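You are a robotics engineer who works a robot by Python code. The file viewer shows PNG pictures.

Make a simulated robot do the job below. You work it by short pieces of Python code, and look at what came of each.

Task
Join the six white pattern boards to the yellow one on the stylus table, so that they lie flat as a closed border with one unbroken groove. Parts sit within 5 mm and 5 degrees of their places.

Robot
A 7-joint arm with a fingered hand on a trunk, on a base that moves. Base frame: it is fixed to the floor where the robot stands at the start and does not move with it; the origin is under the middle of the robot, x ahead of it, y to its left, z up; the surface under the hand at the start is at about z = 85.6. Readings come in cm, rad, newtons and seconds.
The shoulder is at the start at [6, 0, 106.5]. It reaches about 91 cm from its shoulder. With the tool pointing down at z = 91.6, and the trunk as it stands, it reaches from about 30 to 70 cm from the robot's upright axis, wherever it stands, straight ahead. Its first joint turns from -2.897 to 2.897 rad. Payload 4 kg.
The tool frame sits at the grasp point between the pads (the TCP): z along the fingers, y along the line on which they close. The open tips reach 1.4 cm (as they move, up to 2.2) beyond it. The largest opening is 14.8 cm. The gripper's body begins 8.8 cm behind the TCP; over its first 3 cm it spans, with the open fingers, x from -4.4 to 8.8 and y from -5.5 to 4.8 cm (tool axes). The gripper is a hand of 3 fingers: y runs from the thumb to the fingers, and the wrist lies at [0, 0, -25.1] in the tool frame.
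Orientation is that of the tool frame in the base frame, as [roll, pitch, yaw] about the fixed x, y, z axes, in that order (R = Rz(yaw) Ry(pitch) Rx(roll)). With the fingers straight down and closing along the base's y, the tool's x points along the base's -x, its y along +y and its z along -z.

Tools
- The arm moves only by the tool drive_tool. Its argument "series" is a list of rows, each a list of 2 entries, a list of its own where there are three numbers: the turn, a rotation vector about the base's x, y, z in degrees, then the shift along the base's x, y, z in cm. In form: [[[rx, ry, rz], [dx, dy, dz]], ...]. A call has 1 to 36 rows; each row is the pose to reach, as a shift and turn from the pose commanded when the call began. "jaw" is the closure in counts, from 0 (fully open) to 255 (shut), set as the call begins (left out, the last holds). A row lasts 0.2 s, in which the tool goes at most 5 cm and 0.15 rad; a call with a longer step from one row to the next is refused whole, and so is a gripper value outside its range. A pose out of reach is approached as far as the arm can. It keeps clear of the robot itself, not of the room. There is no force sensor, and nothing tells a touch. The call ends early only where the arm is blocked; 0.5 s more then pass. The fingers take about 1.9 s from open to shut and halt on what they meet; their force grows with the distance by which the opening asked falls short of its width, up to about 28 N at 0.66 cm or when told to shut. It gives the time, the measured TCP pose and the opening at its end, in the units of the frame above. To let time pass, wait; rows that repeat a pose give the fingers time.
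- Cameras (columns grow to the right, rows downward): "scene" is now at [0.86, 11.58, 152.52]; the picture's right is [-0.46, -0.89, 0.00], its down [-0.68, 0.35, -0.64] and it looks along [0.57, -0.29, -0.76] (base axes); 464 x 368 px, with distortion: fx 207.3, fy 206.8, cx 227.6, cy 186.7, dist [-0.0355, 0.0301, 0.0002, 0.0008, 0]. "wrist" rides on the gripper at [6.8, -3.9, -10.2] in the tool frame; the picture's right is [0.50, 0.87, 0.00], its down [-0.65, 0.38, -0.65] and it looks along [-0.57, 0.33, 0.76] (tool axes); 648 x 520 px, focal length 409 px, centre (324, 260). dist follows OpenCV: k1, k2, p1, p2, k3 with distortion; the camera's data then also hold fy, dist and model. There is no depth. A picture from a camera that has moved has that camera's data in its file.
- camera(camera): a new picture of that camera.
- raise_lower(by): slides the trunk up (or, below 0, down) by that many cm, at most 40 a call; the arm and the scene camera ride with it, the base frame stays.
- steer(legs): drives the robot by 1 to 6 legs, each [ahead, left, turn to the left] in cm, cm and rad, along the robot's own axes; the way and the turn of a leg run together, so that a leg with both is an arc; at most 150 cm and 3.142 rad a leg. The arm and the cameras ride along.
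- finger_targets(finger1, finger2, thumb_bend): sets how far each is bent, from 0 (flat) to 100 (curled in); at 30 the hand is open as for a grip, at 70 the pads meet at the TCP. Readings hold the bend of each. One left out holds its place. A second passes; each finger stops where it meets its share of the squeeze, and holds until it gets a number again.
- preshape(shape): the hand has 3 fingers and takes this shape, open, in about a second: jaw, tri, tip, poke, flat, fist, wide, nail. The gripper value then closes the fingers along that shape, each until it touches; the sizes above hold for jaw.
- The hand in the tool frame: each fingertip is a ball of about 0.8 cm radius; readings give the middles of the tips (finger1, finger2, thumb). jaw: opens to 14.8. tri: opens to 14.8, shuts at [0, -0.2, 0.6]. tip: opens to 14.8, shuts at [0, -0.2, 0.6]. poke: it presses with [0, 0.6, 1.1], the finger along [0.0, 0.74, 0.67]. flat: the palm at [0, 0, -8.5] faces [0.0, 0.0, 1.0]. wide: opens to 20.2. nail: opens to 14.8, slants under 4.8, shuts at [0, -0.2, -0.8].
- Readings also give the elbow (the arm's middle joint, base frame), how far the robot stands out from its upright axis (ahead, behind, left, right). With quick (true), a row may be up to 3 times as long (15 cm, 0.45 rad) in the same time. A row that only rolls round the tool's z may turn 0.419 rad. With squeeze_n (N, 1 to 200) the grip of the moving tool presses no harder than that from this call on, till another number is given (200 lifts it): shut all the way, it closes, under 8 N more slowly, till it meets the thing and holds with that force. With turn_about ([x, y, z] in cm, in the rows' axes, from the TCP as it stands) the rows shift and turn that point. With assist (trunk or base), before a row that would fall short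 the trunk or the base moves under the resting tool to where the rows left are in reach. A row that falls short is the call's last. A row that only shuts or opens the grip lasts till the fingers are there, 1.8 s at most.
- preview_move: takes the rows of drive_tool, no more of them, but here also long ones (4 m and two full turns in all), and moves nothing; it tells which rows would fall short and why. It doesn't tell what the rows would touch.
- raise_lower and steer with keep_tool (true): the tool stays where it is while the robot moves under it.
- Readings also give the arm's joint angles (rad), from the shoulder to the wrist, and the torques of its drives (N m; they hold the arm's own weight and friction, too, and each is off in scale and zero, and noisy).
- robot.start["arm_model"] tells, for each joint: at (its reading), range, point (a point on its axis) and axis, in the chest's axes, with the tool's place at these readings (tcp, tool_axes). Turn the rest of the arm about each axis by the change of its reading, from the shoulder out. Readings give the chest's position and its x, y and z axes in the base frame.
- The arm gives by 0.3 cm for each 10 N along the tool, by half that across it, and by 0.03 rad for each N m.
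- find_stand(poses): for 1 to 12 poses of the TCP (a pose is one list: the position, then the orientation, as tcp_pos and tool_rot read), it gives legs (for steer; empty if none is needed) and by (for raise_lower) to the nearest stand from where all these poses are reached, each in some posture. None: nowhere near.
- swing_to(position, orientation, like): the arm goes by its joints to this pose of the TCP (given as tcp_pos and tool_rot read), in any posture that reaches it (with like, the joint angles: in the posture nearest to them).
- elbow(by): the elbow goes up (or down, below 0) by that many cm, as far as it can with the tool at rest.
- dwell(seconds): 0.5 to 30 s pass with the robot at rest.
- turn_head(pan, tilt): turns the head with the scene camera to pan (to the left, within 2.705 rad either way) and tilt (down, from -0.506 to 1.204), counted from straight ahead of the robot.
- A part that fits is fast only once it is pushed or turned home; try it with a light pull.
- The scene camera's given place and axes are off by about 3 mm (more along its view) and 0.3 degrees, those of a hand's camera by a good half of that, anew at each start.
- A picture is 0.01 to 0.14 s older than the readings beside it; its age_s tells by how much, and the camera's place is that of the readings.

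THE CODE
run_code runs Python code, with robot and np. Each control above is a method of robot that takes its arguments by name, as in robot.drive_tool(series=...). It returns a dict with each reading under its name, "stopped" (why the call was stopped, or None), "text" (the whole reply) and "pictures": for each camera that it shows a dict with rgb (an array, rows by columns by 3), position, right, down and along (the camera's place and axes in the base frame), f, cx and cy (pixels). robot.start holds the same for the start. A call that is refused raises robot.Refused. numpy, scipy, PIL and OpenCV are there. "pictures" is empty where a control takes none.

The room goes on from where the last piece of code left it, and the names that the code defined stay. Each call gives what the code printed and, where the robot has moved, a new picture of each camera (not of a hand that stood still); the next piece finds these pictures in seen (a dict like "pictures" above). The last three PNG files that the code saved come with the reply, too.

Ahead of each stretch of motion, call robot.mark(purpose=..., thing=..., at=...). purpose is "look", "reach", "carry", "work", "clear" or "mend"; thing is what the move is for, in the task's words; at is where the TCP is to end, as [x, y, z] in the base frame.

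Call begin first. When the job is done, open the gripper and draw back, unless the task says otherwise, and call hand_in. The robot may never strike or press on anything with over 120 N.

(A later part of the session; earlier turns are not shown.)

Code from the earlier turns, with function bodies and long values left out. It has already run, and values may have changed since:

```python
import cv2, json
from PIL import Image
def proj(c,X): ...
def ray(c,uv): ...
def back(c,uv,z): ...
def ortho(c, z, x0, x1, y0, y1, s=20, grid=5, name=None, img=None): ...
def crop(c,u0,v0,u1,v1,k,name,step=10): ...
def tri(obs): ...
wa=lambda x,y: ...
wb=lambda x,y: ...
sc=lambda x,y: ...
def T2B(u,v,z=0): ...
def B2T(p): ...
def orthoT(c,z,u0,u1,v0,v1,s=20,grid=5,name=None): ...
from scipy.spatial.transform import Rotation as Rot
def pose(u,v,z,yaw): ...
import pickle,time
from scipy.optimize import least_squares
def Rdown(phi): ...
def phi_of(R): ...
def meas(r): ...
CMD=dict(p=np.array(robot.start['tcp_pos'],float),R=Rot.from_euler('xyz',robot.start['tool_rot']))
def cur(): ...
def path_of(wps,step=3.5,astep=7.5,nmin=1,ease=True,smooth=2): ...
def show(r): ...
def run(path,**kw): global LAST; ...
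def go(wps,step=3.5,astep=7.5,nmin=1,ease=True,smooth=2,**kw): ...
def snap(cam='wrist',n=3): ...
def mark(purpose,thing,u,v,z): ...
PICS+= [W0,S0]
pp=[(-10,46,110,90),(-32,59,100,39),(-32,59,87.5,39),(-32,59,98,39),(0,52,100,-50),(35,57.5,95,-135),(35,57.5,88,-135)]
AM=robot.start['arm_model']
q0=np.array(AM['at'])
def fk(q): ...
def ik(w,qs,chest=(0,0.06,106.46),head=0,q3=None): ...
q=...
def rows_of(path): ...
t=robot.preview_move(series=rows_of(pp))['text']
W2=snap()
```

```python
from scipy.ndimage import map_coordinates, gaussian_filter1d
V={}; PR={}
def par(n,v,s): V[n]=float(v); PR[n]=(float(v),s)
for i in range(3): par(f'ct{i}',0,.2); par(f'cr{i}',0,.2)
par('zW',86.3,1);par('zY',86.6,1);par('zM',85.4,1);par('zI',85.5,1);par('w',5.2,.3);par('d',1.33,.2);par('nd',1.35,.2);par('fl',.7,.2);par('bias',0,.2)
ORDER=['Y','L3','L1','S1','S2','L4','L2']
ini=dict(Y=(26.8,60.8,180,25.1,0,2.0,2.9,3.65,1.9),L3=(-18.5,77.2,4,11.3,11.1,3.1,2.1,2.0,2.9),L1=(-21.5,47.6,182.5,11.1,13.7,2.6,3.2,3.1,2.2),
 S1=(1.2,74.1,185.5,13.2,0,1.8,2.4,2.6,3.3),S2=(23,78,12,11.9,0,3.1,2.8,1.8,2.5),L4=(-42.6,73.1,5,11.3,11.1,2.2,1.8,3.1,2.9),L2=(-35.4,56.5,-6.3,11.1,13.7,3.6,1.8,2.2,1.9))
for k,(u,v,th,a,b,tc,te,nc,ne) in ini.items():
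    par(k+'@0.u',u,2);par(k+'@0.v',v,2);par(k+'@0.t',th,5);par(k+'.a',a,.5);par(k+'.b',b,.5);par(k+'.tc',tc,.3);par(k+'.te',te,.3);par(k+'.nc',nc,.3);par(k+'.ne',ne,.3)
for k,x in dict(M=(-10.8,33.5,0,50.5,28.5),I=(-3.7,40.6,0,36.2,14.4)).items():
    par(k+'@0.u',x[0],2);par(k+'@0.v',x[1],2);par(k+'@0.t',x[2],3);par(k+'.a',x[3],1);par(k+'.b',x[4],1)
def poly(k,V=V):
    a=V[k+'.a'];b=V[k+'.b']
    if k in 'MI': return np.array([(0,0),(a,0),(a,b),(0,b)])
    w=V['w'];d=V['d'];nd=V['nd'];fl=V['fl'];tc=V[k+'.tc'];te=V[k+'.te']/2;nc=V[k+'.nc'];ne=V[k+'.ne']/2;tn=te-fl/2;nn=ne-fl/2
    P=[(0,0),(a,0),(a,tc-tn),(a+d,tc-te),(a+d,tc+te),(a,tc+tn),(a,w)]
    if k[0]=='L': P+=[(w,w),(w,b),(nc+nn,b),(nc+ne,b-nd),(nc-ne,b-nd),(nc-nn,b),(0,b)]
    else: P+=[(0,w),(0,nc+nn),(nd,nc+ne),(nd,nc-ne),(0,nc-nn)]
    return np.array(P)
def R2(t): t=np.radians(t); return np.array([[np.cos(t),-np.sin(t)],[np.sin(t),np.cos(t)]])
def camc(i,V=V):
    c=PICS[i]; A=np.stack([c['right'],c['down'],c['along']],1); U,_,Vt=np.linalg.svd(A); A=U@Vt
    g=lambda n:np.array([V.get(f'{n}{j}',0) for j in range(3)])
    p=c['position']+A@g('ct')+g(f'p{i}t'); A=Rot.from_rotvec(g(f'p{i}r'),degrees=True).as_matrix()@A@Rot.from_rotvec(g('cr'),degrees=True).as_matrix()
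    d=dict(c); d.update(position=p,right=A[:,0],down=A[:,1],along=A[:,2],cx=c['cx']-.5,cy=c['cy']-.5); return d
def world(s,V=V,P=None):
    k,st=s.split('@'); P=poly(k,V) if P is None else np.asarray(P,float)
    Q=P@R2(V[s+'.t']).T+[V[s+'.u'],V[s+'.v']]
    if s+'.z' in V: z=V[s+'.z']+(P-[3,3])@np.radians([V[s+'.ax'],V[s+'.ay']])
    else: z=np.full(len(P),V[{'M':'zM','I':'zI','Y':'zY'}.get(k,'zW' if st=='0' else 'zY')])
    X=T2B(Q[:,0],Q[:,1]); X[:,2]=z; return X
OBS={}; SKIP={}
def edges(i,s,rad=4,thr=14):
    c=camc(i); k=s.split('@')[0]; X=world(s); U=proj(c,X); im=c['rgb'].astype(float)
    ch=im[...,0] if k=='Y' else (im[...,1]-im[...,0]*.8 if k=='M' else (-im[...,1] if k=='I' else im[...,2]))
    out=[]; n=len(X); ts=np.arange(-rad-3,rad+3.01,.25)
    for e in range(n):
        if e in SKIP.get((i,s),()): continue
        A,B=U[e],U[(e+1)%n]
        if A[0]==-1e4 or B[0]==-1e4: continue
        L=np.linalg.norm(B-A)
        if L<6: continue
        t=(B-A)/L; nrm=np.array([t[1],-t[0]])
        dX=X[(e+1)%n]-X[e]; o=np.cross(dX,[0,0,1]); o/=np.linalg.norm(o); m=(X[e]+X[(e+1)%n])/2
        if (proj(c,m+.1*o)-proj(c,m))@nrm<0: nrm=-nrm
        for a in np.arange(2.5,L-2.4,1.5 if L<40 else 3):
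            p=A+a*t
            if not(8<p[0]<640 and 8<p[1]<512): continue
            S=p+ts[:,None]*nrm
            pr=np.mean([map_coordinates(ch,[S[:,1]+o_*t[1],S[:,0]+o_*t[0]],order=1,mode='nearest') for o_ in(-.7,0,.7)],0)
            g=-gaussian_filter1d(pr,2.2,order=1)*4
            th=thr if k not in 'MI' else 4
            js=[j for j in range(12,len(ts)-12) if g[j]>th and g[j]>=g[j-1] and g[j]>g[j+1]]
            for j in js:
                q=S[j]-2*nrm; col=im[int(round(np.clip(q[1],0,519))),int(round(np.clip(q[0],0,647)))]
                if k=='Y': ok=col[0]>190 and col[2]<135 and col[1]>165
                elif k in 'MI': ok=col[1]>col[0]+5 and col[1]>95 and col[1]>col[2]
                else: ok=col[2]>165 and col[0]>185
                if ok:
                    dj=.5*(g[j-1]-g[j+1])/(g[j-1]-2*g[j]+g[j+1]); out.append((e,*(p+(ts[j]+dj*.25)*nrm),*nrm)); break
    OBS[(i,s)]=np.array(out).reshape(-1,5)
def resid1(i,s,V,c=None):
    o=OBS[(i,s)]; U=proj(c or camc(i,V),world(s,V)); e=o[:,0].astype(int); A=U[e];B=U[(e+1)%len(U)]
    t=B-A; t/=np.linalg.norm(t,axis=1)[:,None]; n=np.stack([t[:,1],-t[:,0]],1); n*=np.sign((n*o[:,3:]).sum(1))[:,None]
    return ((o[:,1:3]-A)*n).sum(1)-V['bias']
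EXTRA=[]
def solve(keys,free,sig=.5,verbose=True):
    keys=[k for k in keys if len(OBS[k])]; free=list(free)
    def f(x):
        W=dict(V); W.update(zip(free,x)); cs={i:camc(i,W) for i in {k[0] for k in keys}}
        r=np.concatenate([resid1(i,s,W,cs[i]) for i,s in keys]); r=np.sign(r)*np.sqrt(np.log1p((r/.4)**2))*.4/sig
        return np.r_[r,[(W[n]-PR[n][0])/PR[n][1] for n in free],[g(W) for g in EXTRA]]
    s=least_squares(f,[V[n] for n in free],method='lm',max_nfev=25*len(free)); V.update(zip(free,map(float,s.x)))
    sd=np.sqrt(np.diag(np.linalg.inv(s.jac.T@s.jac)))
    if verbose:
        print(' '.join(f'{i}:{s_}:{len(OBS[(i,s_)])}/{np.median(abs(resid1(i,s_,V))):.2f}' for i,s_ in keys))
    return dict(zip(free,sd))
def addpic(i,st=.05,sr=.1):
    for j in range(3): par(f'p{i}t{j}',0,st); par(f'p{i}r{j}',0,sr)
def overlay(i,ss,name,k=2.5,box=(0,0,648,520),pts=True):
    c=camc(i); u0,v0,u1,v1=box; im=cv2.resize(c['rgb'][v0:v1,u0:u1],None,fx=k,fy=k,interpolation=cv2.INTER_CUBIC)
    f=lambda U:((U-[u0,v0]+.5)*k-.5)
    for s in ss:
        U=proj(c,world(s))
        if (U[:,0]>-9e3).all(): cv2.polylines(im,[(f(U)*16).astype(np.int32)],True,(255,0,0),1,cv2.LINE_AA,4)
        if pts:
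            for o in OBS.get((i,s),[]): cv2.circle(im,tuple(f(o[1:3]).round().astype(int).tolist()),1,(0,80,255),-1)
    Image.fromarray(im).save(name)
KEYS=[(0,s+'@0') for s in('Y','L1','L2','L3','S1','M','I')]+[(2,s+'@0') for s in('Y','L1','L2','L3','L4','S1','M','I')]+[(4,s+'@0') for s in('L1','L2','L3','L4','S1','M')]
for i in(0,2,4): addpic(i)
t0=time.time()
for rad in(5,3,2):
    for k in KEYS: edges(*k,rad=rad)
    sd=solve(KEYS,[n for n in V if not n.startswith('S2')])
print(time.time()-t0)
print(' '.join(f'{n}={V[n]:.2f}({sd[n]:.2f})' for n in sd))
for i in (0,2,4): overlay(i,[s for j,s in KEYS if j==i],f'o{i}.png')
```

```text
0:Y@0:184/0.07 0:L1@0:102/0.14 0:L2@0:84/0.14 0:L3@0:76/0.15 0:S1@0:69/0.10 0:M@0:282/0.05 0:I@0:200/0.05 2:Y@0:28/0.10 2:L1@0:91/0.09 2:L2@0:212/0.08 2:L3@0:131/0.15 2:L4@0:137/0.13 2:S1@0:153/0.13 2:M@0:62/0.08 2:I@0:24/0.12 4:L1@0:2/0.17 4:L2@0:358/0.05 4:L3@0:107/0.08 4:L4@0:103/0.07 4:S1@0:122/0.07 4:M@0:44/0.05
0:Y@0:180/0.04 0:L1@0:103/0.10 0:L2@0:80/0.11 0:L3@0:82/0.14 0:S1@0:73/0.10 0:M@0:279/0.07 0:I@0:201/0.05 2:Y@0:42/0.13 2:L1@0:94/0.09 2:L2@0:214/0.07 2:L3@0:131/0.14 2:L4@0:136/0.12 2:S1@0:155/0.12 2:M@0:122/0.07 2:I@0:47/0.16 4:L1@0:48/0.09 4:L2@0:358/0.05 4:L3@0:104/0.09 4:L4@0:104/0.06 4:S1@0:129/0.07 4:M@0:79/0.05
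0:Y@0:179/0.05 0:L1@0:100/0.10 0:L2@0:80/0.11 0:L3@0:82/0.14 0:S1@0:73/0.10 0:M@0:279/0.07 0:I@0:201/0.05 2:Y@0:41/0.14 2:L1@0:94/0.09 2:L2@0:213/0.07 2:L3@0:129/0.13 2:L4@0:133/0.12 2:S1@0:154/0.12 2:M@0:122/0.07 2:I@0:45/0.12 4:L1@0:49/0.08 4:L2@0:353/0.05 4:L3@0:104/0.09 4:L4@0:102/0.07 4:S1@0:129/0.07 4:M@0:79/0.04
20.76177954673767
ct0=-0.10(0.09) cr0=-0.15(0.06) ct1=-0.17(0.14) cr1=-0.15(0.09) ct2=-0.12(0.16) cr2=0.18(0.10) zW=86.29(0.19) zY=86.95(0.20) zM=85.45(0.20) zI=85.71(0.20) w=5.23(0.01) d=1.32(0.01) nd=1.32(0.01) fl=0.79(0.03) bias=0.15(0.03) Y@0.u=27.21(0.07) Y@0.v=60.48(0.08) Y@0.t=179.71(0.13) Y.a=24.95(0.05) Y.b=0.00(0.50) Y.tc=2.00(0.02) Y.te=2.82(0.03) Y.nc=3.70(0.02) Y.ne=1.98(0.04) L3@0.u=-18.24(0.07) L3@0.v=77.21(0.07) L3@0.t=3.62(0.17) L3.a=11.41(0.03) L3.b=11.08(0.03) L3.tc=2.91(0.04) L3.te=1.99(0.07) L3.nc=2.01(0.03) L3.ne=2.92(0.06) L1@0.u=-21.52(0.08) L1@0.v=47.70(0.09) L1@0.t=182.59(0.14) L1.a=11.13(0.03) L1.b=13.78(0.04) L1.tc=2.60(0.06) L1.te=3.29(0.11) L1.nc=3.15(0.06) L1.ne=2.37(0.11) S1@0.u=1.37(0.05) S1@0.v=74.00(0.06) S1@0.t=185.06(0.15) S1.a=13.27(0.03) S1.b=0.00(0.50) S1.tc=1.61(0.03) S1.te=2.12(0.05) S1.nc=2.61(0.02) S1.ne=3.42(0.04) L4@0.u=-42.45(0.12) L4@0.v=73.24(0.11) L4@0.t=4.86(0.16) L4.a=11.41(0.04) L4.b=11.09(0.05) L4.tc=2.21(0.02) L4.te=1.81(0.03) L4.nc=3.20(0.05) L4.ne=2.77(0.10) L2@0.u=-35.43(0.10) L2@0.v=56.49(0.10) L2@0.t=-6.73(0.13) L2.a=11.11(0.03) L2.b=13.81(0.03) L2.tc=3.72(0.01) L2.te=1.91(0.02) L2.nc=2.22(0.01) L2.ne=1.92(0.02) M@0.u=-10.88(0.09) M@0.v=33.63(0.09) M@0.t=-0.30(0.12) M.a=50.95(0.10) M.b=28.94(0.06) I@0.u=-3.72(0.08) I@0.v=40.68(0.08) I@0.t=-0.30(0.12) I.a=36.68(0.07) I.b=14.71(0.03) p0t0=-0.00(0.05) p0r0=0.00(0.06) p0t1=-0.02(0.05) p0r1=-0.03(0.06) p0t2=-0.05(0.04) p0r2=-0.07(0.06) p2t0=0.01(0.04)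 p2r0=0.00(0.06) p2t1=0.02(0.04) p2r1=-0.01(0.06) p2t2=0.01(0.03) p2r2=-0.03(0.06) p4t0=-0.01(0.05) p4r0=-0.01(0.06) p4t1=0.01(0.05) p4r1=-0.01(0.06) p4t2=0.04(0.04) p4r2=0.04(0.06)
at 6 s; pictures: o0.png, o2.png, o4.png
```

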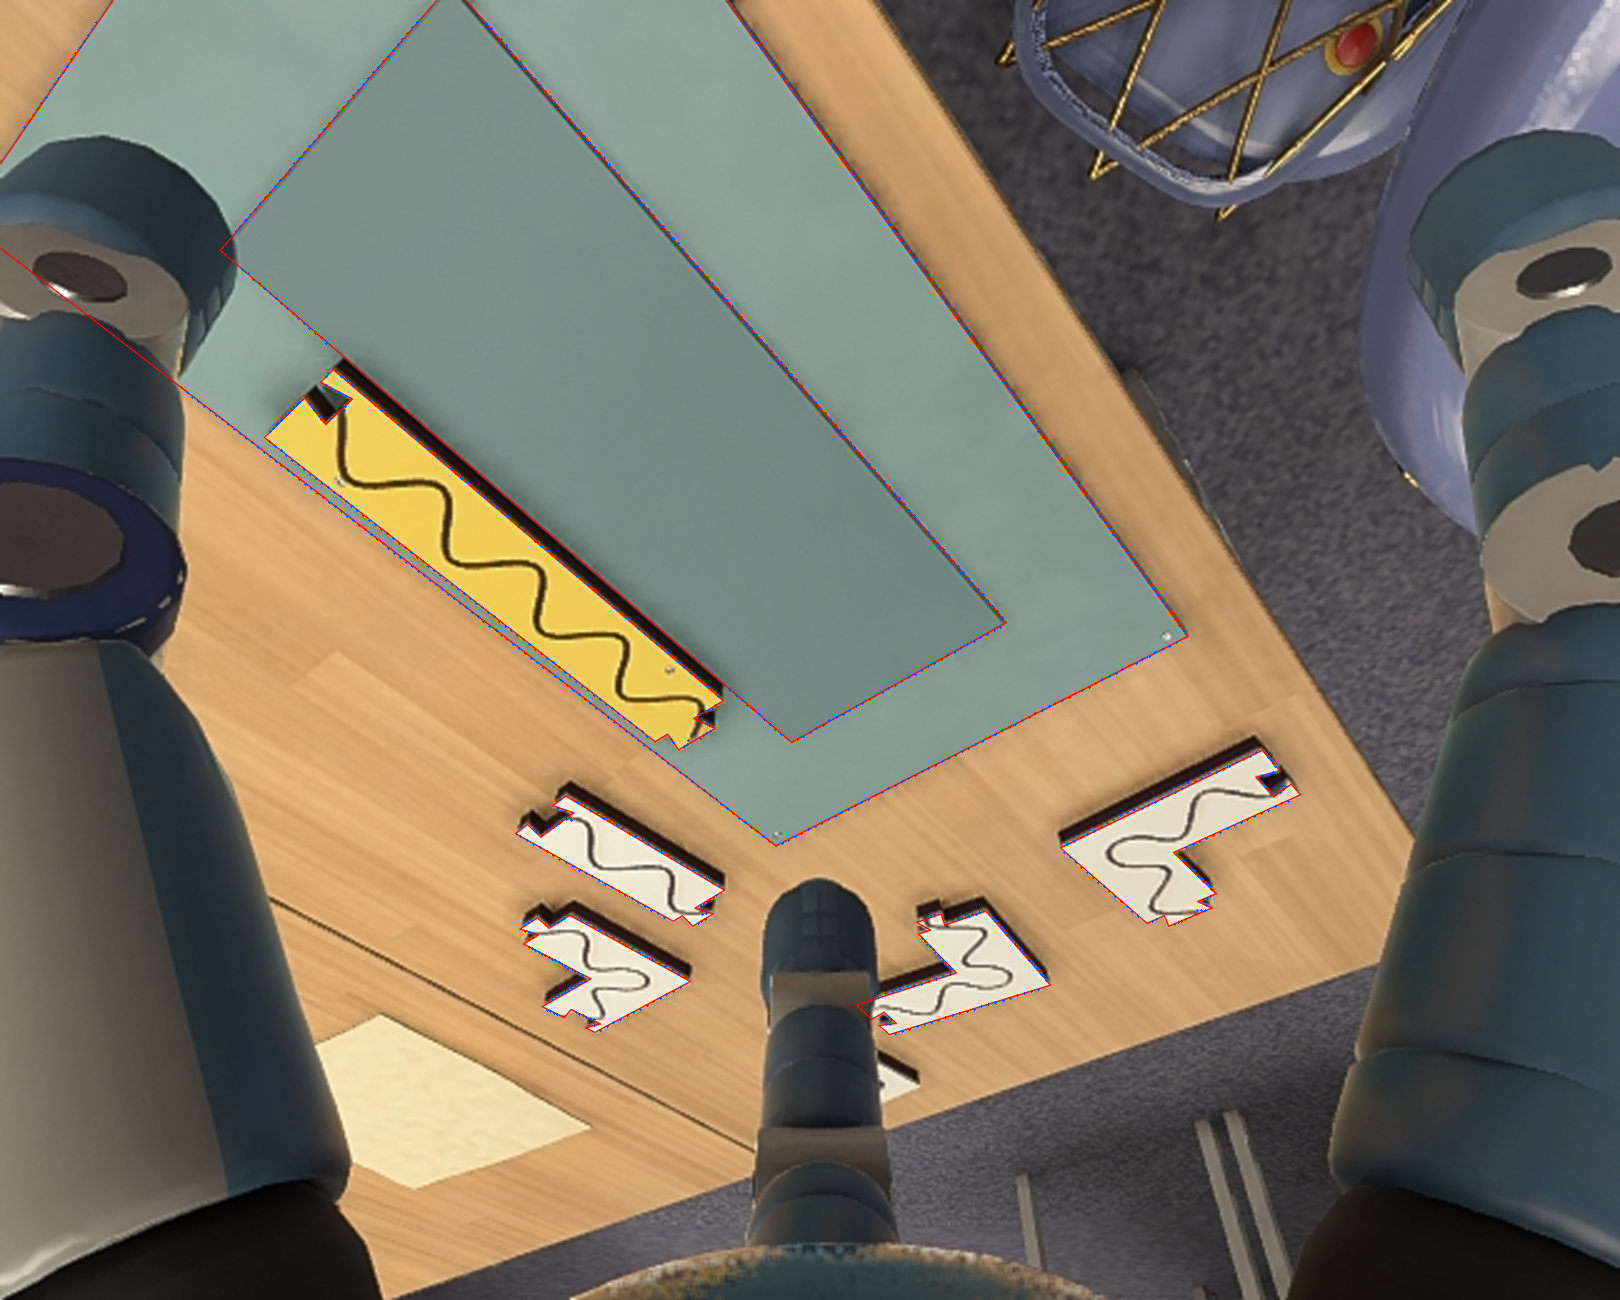

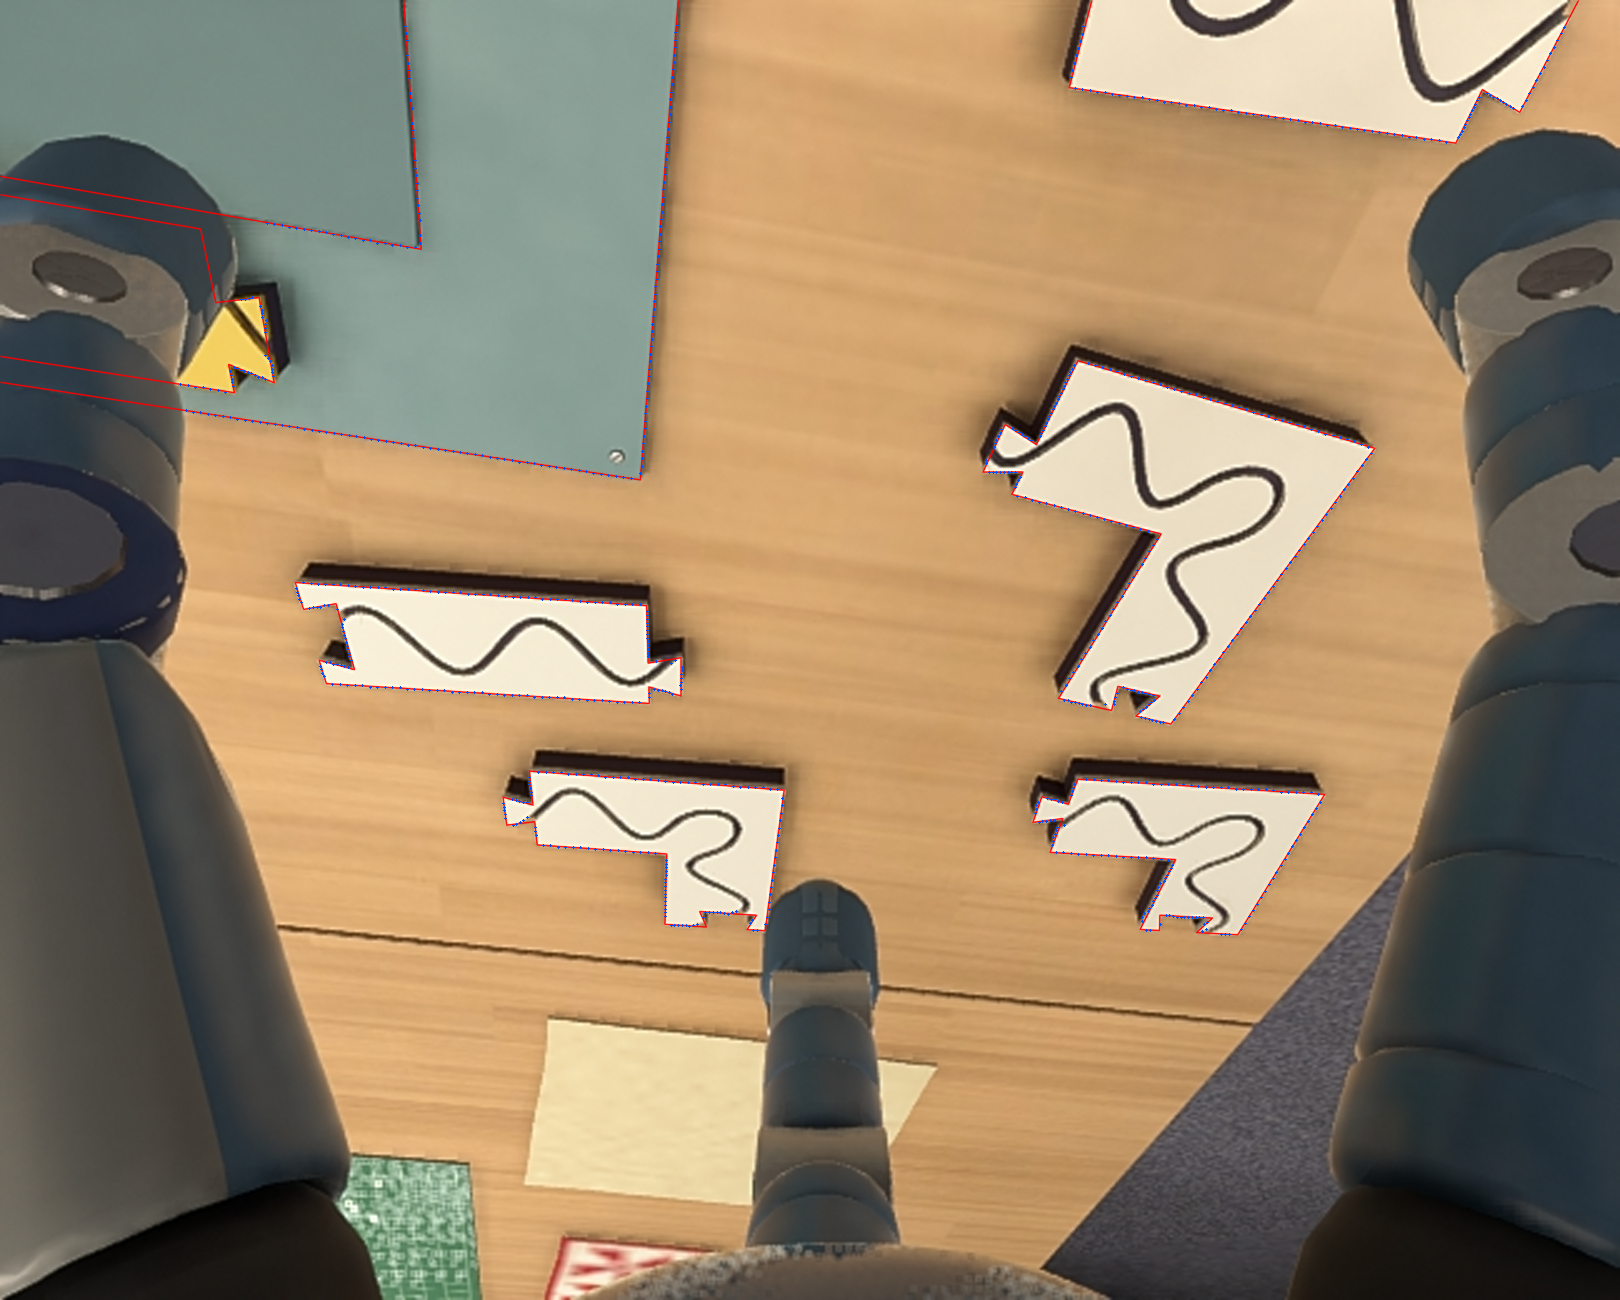

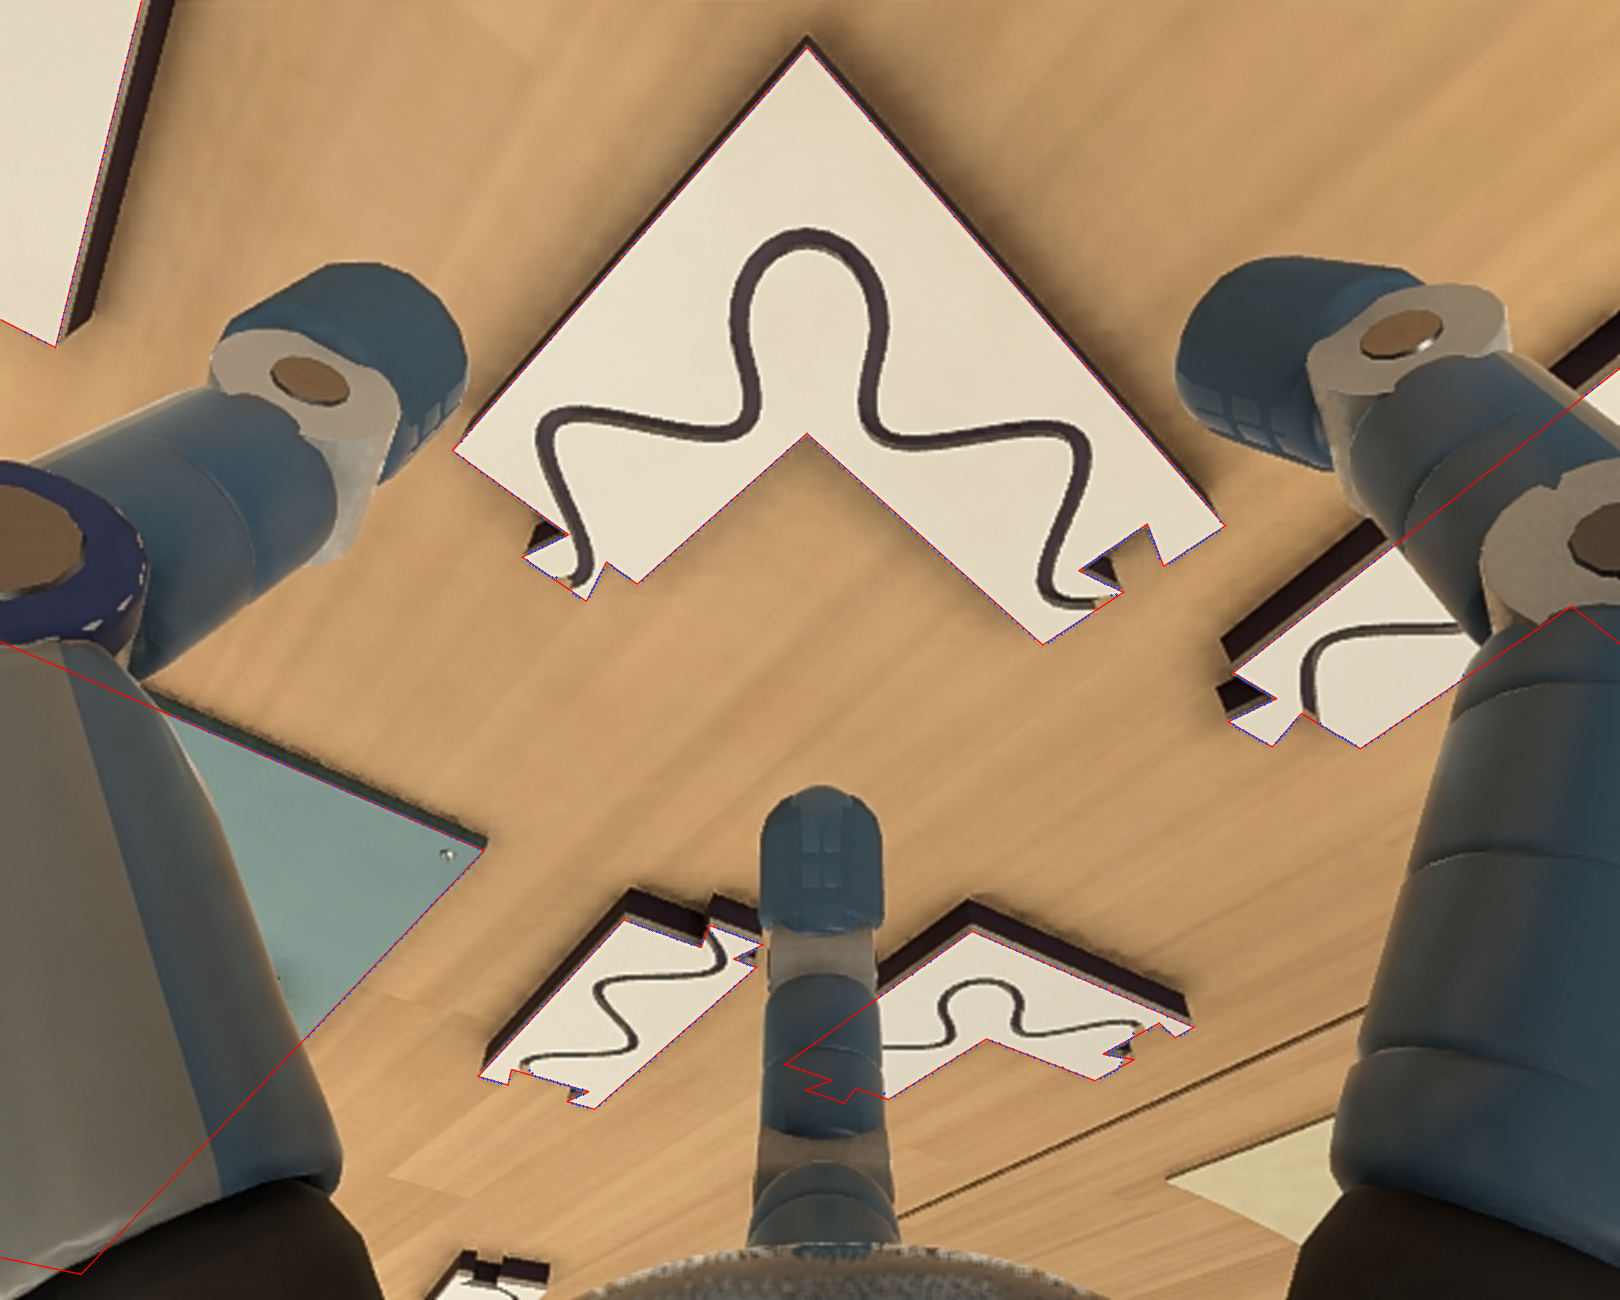

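```python
def gpose(s,loc,ang):
    q=R2(V[s+'.t'])@np.array(loc)+[V[s+'.u'],V[s+'.v']]; return q[0],q[1],V[s+'.t']+ang
u,v,ph=gpose('L2@0',(3.17,3.17),45); print(u,v,ph)
r=go([(u+.08,v-.12,86.7,ph)],step=2,nmin=6)
W3=snap(); i=len(PICS)-1; addpic(i)
overlay(i,['L2@0','L4@0','M@0'],'o.png')
```

```text
-31.91314326753246 59.26445095668069 38.27453496769204
stopped None | t 7.9 | meas [-31.99  59.18  87.74  38.12] cmd [-31.83  59.14  86.7   38.27] | rot [3.14, 0.014, 1.339] | open 9.49 [44.0, 45.0, 44.0] 
 tips [[4.78, 2.78, 0.56], [-4.85, 2.78, 0.44], [-0.01, -5.53, 0.47]] 
 q [-0.508, 1.157, -0.909, 0.967, 0.826, 1.333, 0.01] tau [1.56, -6.85, -0.29, 2.73, -0.19, 0.12, -0.13] 
 elbow [35.05, 12.72, 118.06] chest [-0.08, 0.03, 106.54] base [0.43, 0.37, 0.002] trunk [-50.0, 9.0] out [72.9, 28.5, 30.5, 26.1]
pic 5 wrist
at 8 s; pictures: scene, wrist, o.png
```

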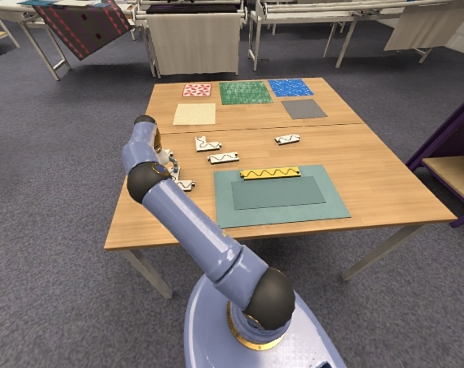

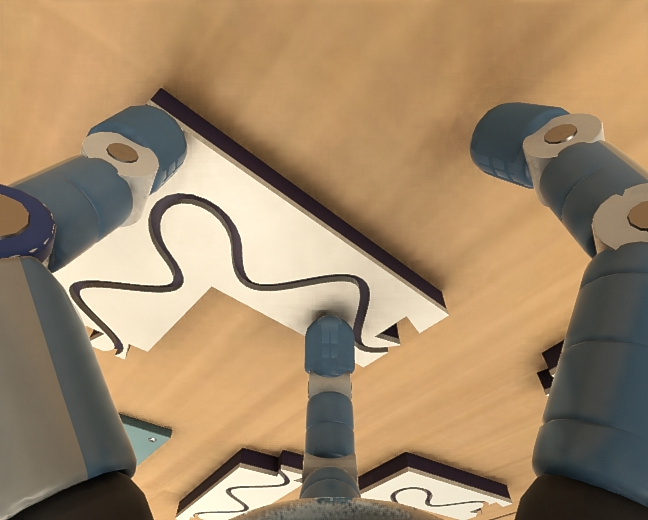

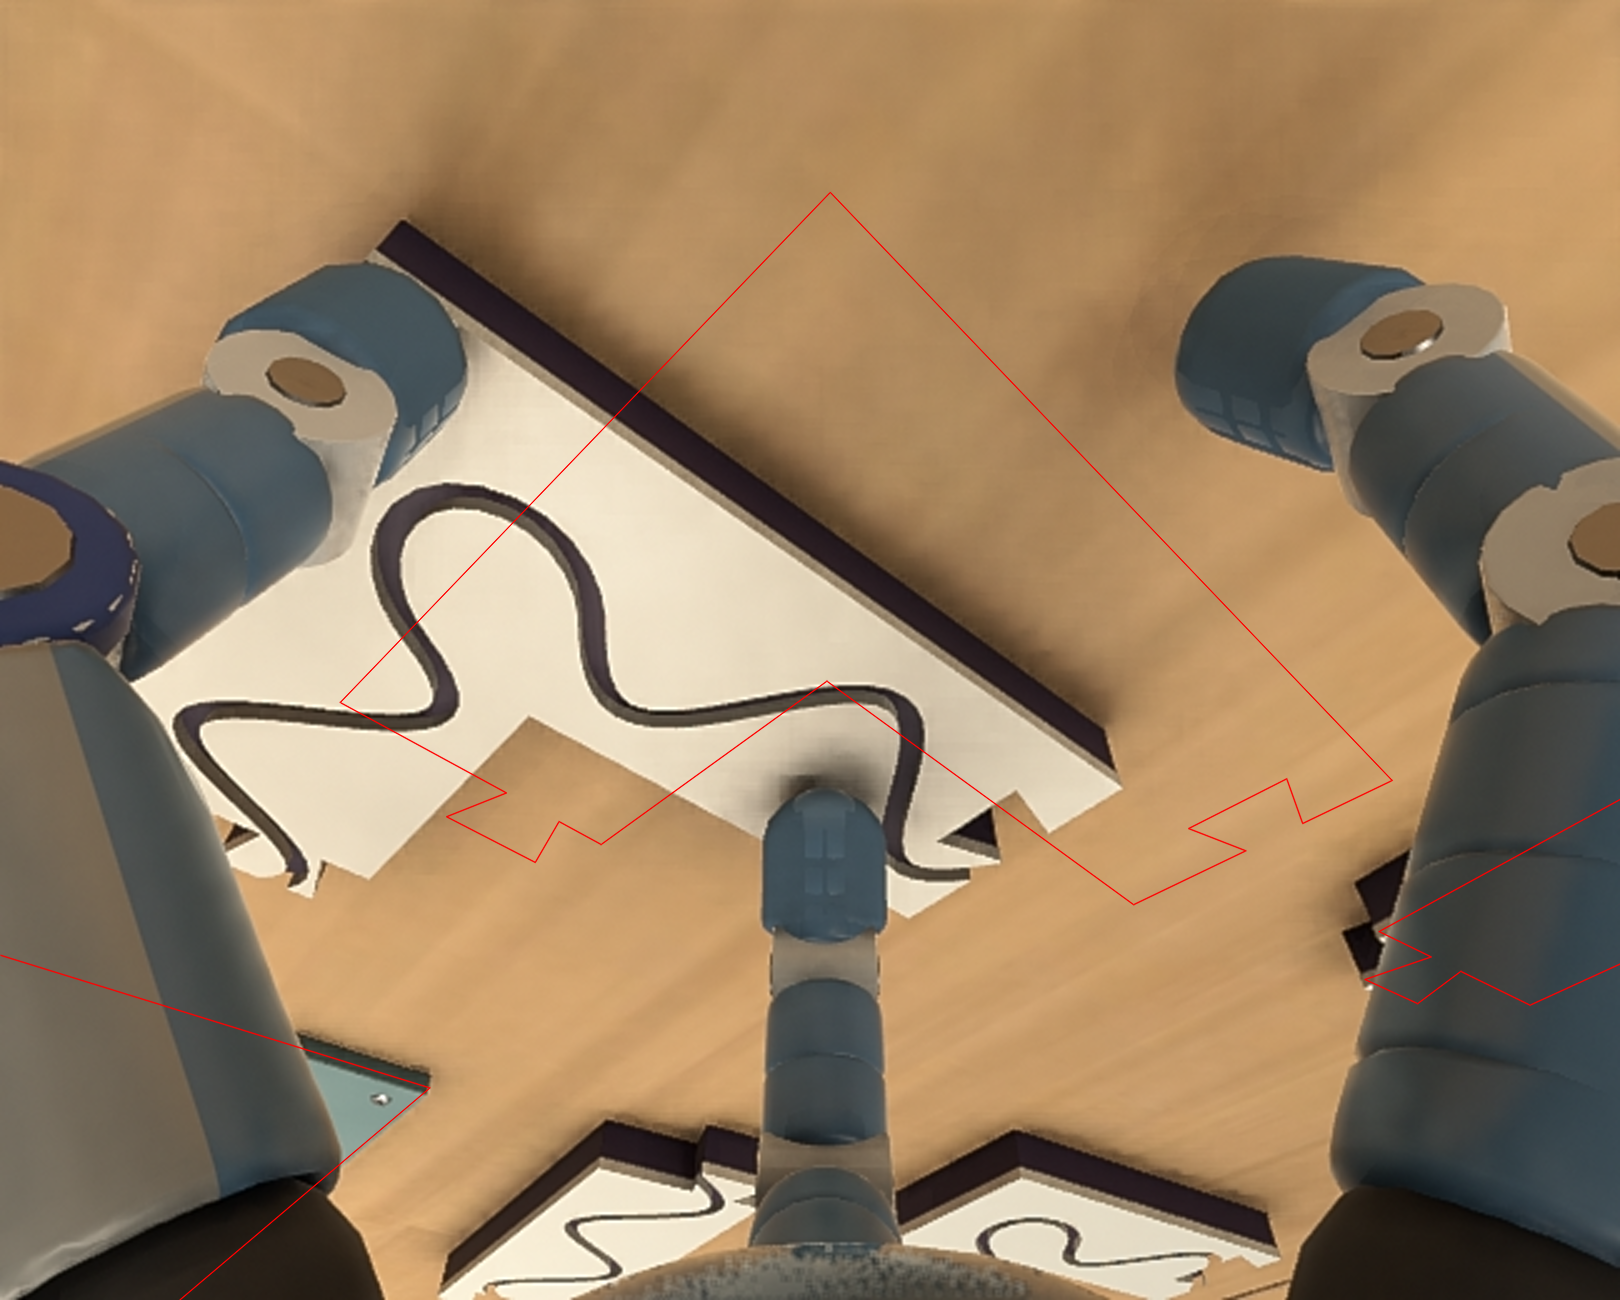

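```python
def init_pose(i,s,pix,idx,z=None):
    k=s.split('@')[0]; Q=B2T(back(camc(i),np.array(pix,float),V['zW'] if z is None else z)); Pm=poly(k)[idx]
    a=Pm-Pm.mean(0); b=Q-Q.mean(0); t=np.degrees(np.arctan2((a[:,0]*b[:,1]-a[:,1]*b[:,0]).sum(),(a*b).sum()))
    o=Q.mean(0)-R2(t)@Pm.mean(0); par(s+'.u',o[0],1);par(s+'.v',o[1],1);par(s+'.t',t,5); print(s,o,t,np.abs(Pm@R2(t).T+o-Q).max())
_world=world
def world(s,V=V,P=None):
    k,st=s.split('@'); P=poly(k,V) if P is None else np.asarray(P,float)
    Q=P@R2(V[s+'.t']).T+[V[s+'.u'],V[s+'.v']]
    if s+'.z' in V: z=V[s+'.z']+(P-[3,3])@np.radians([V[s+'.ax'],V[s+'.ay']])
    else: z=np.full(len(P),V[{'M':'zM','I':'zI','Y':'zY'}.get(k,'zW' if st[0]=='0' else 'zY')])
    X=T2B(Q[:,0],Q[:,1]); X[:,2]=z; return X
init_pose(5,'L2@0b',np.array([(529,716),(1122,789),(369,878),(908,917)])/2.5-.5,[7,13,6,8])
ks=[(5,s) for s in('L2@0b','M@0','L3@0','S1@0')]
def pv(s): return [n for n in V if n.startswith(s+'.')]
def pp_(i): return [f'p{i}{a}{j}' for a in 'tr' for j in range(3)]
for rad in(5,3,2):
    for k in ks: edges(*k,rad=rad)
    solve(ks,pv('L2@0b')+pp_(5))
print({n:round(V[n],2) for n in pv('L2@0b')+pp_(5)})
overlay(5,[k[1] for k in ks],'o.png')
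orthoT(seen['scene'],86.3,-48,42,28,95,s=15,name='s.png');
```

```text
L2@0b [-31.54593178  52.86925362] -3.3231962532011297 0.06704241409399003
5:L2@0b:295/0.12 5:M@0:29/0.14 5:L3@0:94/0.10 5:S1@0:90/0.09
5:L2@0b:292/0.11 5:M@0:29/0.09 5:L3@0:81/0.07 5:S1@0:87/0.12
5:L2@0b:291/0.11 5:M@0:29/0.09 5:L3@0:79/0.07 5:S1@0:87/0.12
{'L2@0b.u': -31.75, 'L2@0b.v': 52.78, 'L2@0b.t': -3.06, 'p5t0': 0.08, 'p5t1': 0.08, 'p5t2': -0.14, 'p5r0': 0.04, 'p5r1': 0.07, 'p5r2': -0.01}
at 8 s; pictures: o.png, s.png
```

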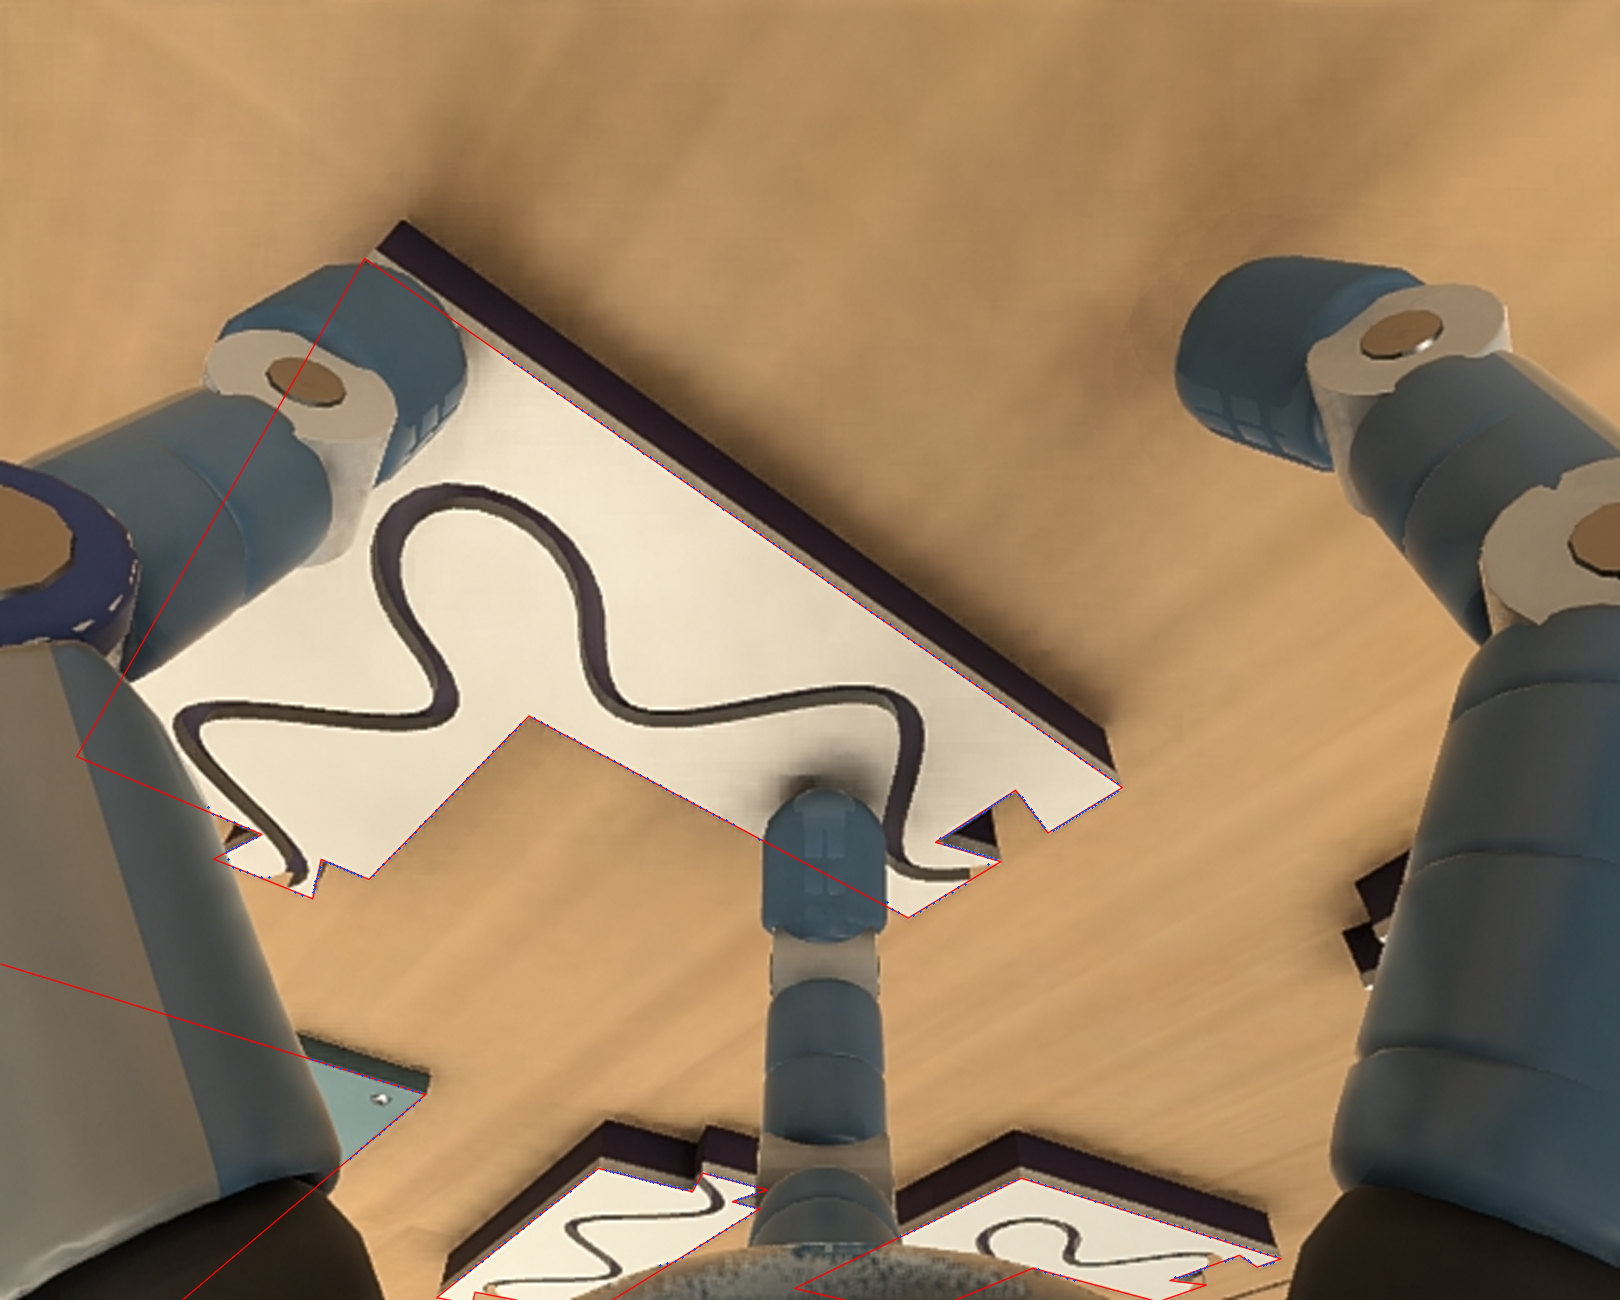

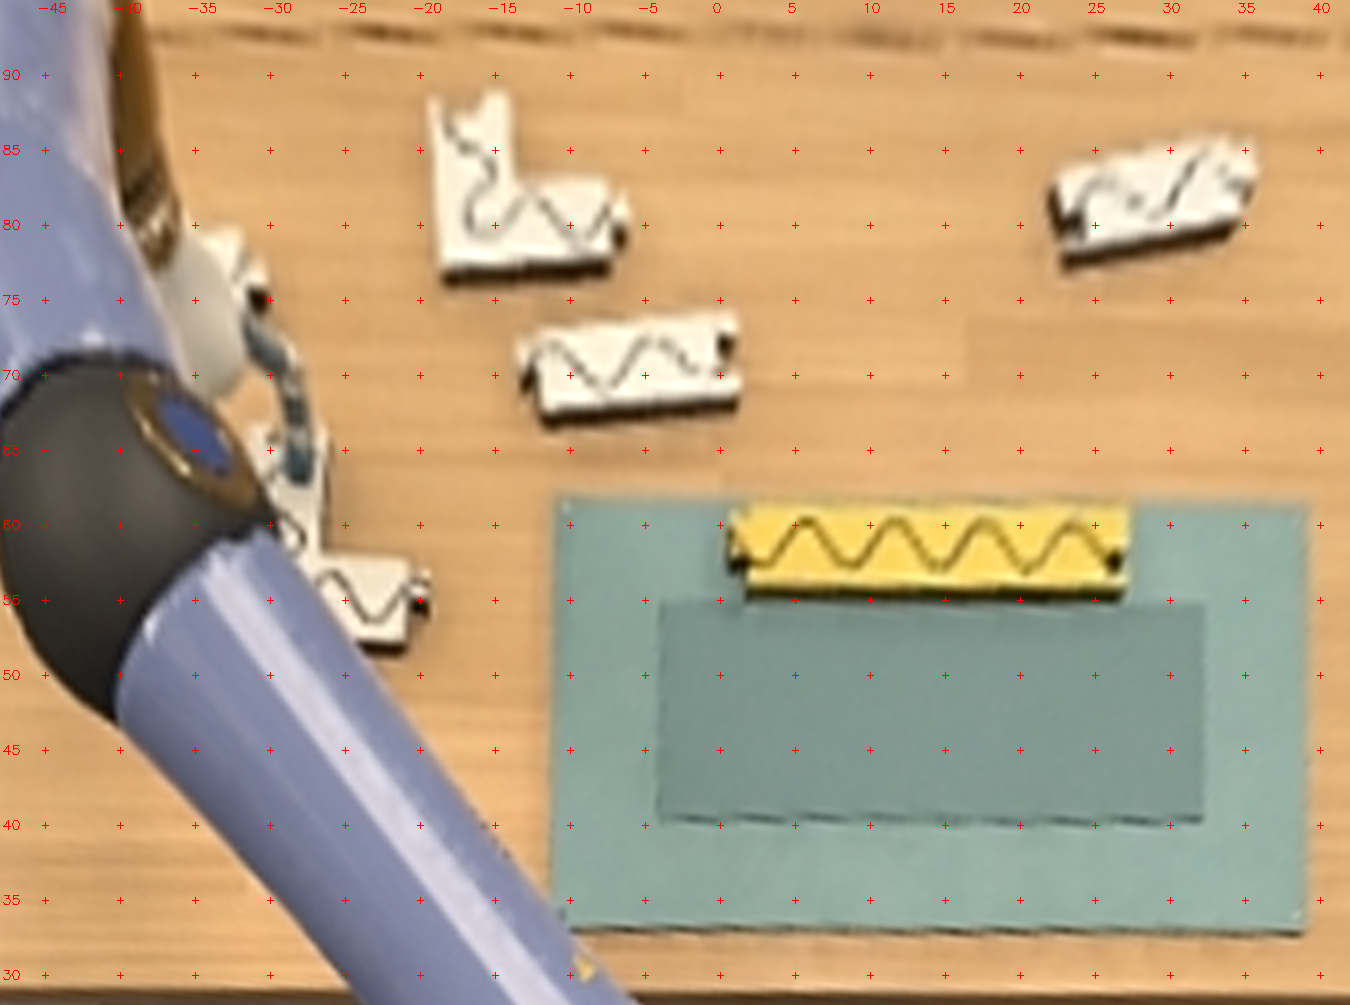

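```python
u,v,ph=gpose('L2@0b',(3.17,3.17),45); print(u,v,ph)
mark('mend','white corner board',u,v,86.7)
c0=cur()
r=go([(c0[0],c0[1],89.8,c0[3]),(u+.1,v,90,ph),(u+.1,v,89,ph)],step=1.5,smooth=1)
def look(ss,free,rads=(6,3,2),name='o.png',new=True,i=None):
    if new: snap(); i=len(PICS)-1; addpic(i)
    ks=[(i,s) for s in ss]
    for rad in rads:
        for k in ks: edges(*k,rad=rad)
        fr=sum([pv(s) for s in free],[])+pp_(i)
        sd=solve(ks,fr,verbose=rad==rads[-1])
    print(' '.join(f'{n}={V[n]:.2f}' for n in fr))
    if name: overlay(i,ss,name)
    return i
look(['L2@0b','M@0','L3@0','S1@0'],['L2@0b'])
```

```text
-28.4180473565916 55.77443861888038 41.93906118963129
stopped None | t 10.0 | meas [-28.29  55.88  89.16  41.73] cmd [-28.32  55.77  89.    41.94] | rot [3.14, 0.001, 1.402] | open 9.68 [44.0, 44.0, 44.0] 
 tips [[4.78, 2.78, 0.56], [-4.91, 2.85, 0.55], [0.0, -5.65, 0.54]] 
 q [-0.609, 1.009, -0.944, 1.29, 0.812, 1.23, -0.19] tau [0.05, -21.05, -3.44, -5.64, 0.0, 0.21, 0.07] 
 elbow [31.97, 14.47, 122.43] chest [0.0, -0.02, 106.35] base [0.43, 0.36, 0.002] trunk [-50.0, 9.0] out [68.2, 28.5, 30.5, 26.1]
pic 6 wrist
6:L2@0b:351/0.11 6:M@0:78/0.07 6:L3@0:116/0.08 6:S1@0:82/0.12
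L2@0b.u=-31.77 L2@0b.v=52.81 L2@0b.t=-3.14 p6t0=-0.04 p6t1=0.08 p6t2=-0.06 p6r0=-0.04 p6r1=-0.03 p6r2=0.01
at 10 s; pictures: scene, wrist, o.png
```

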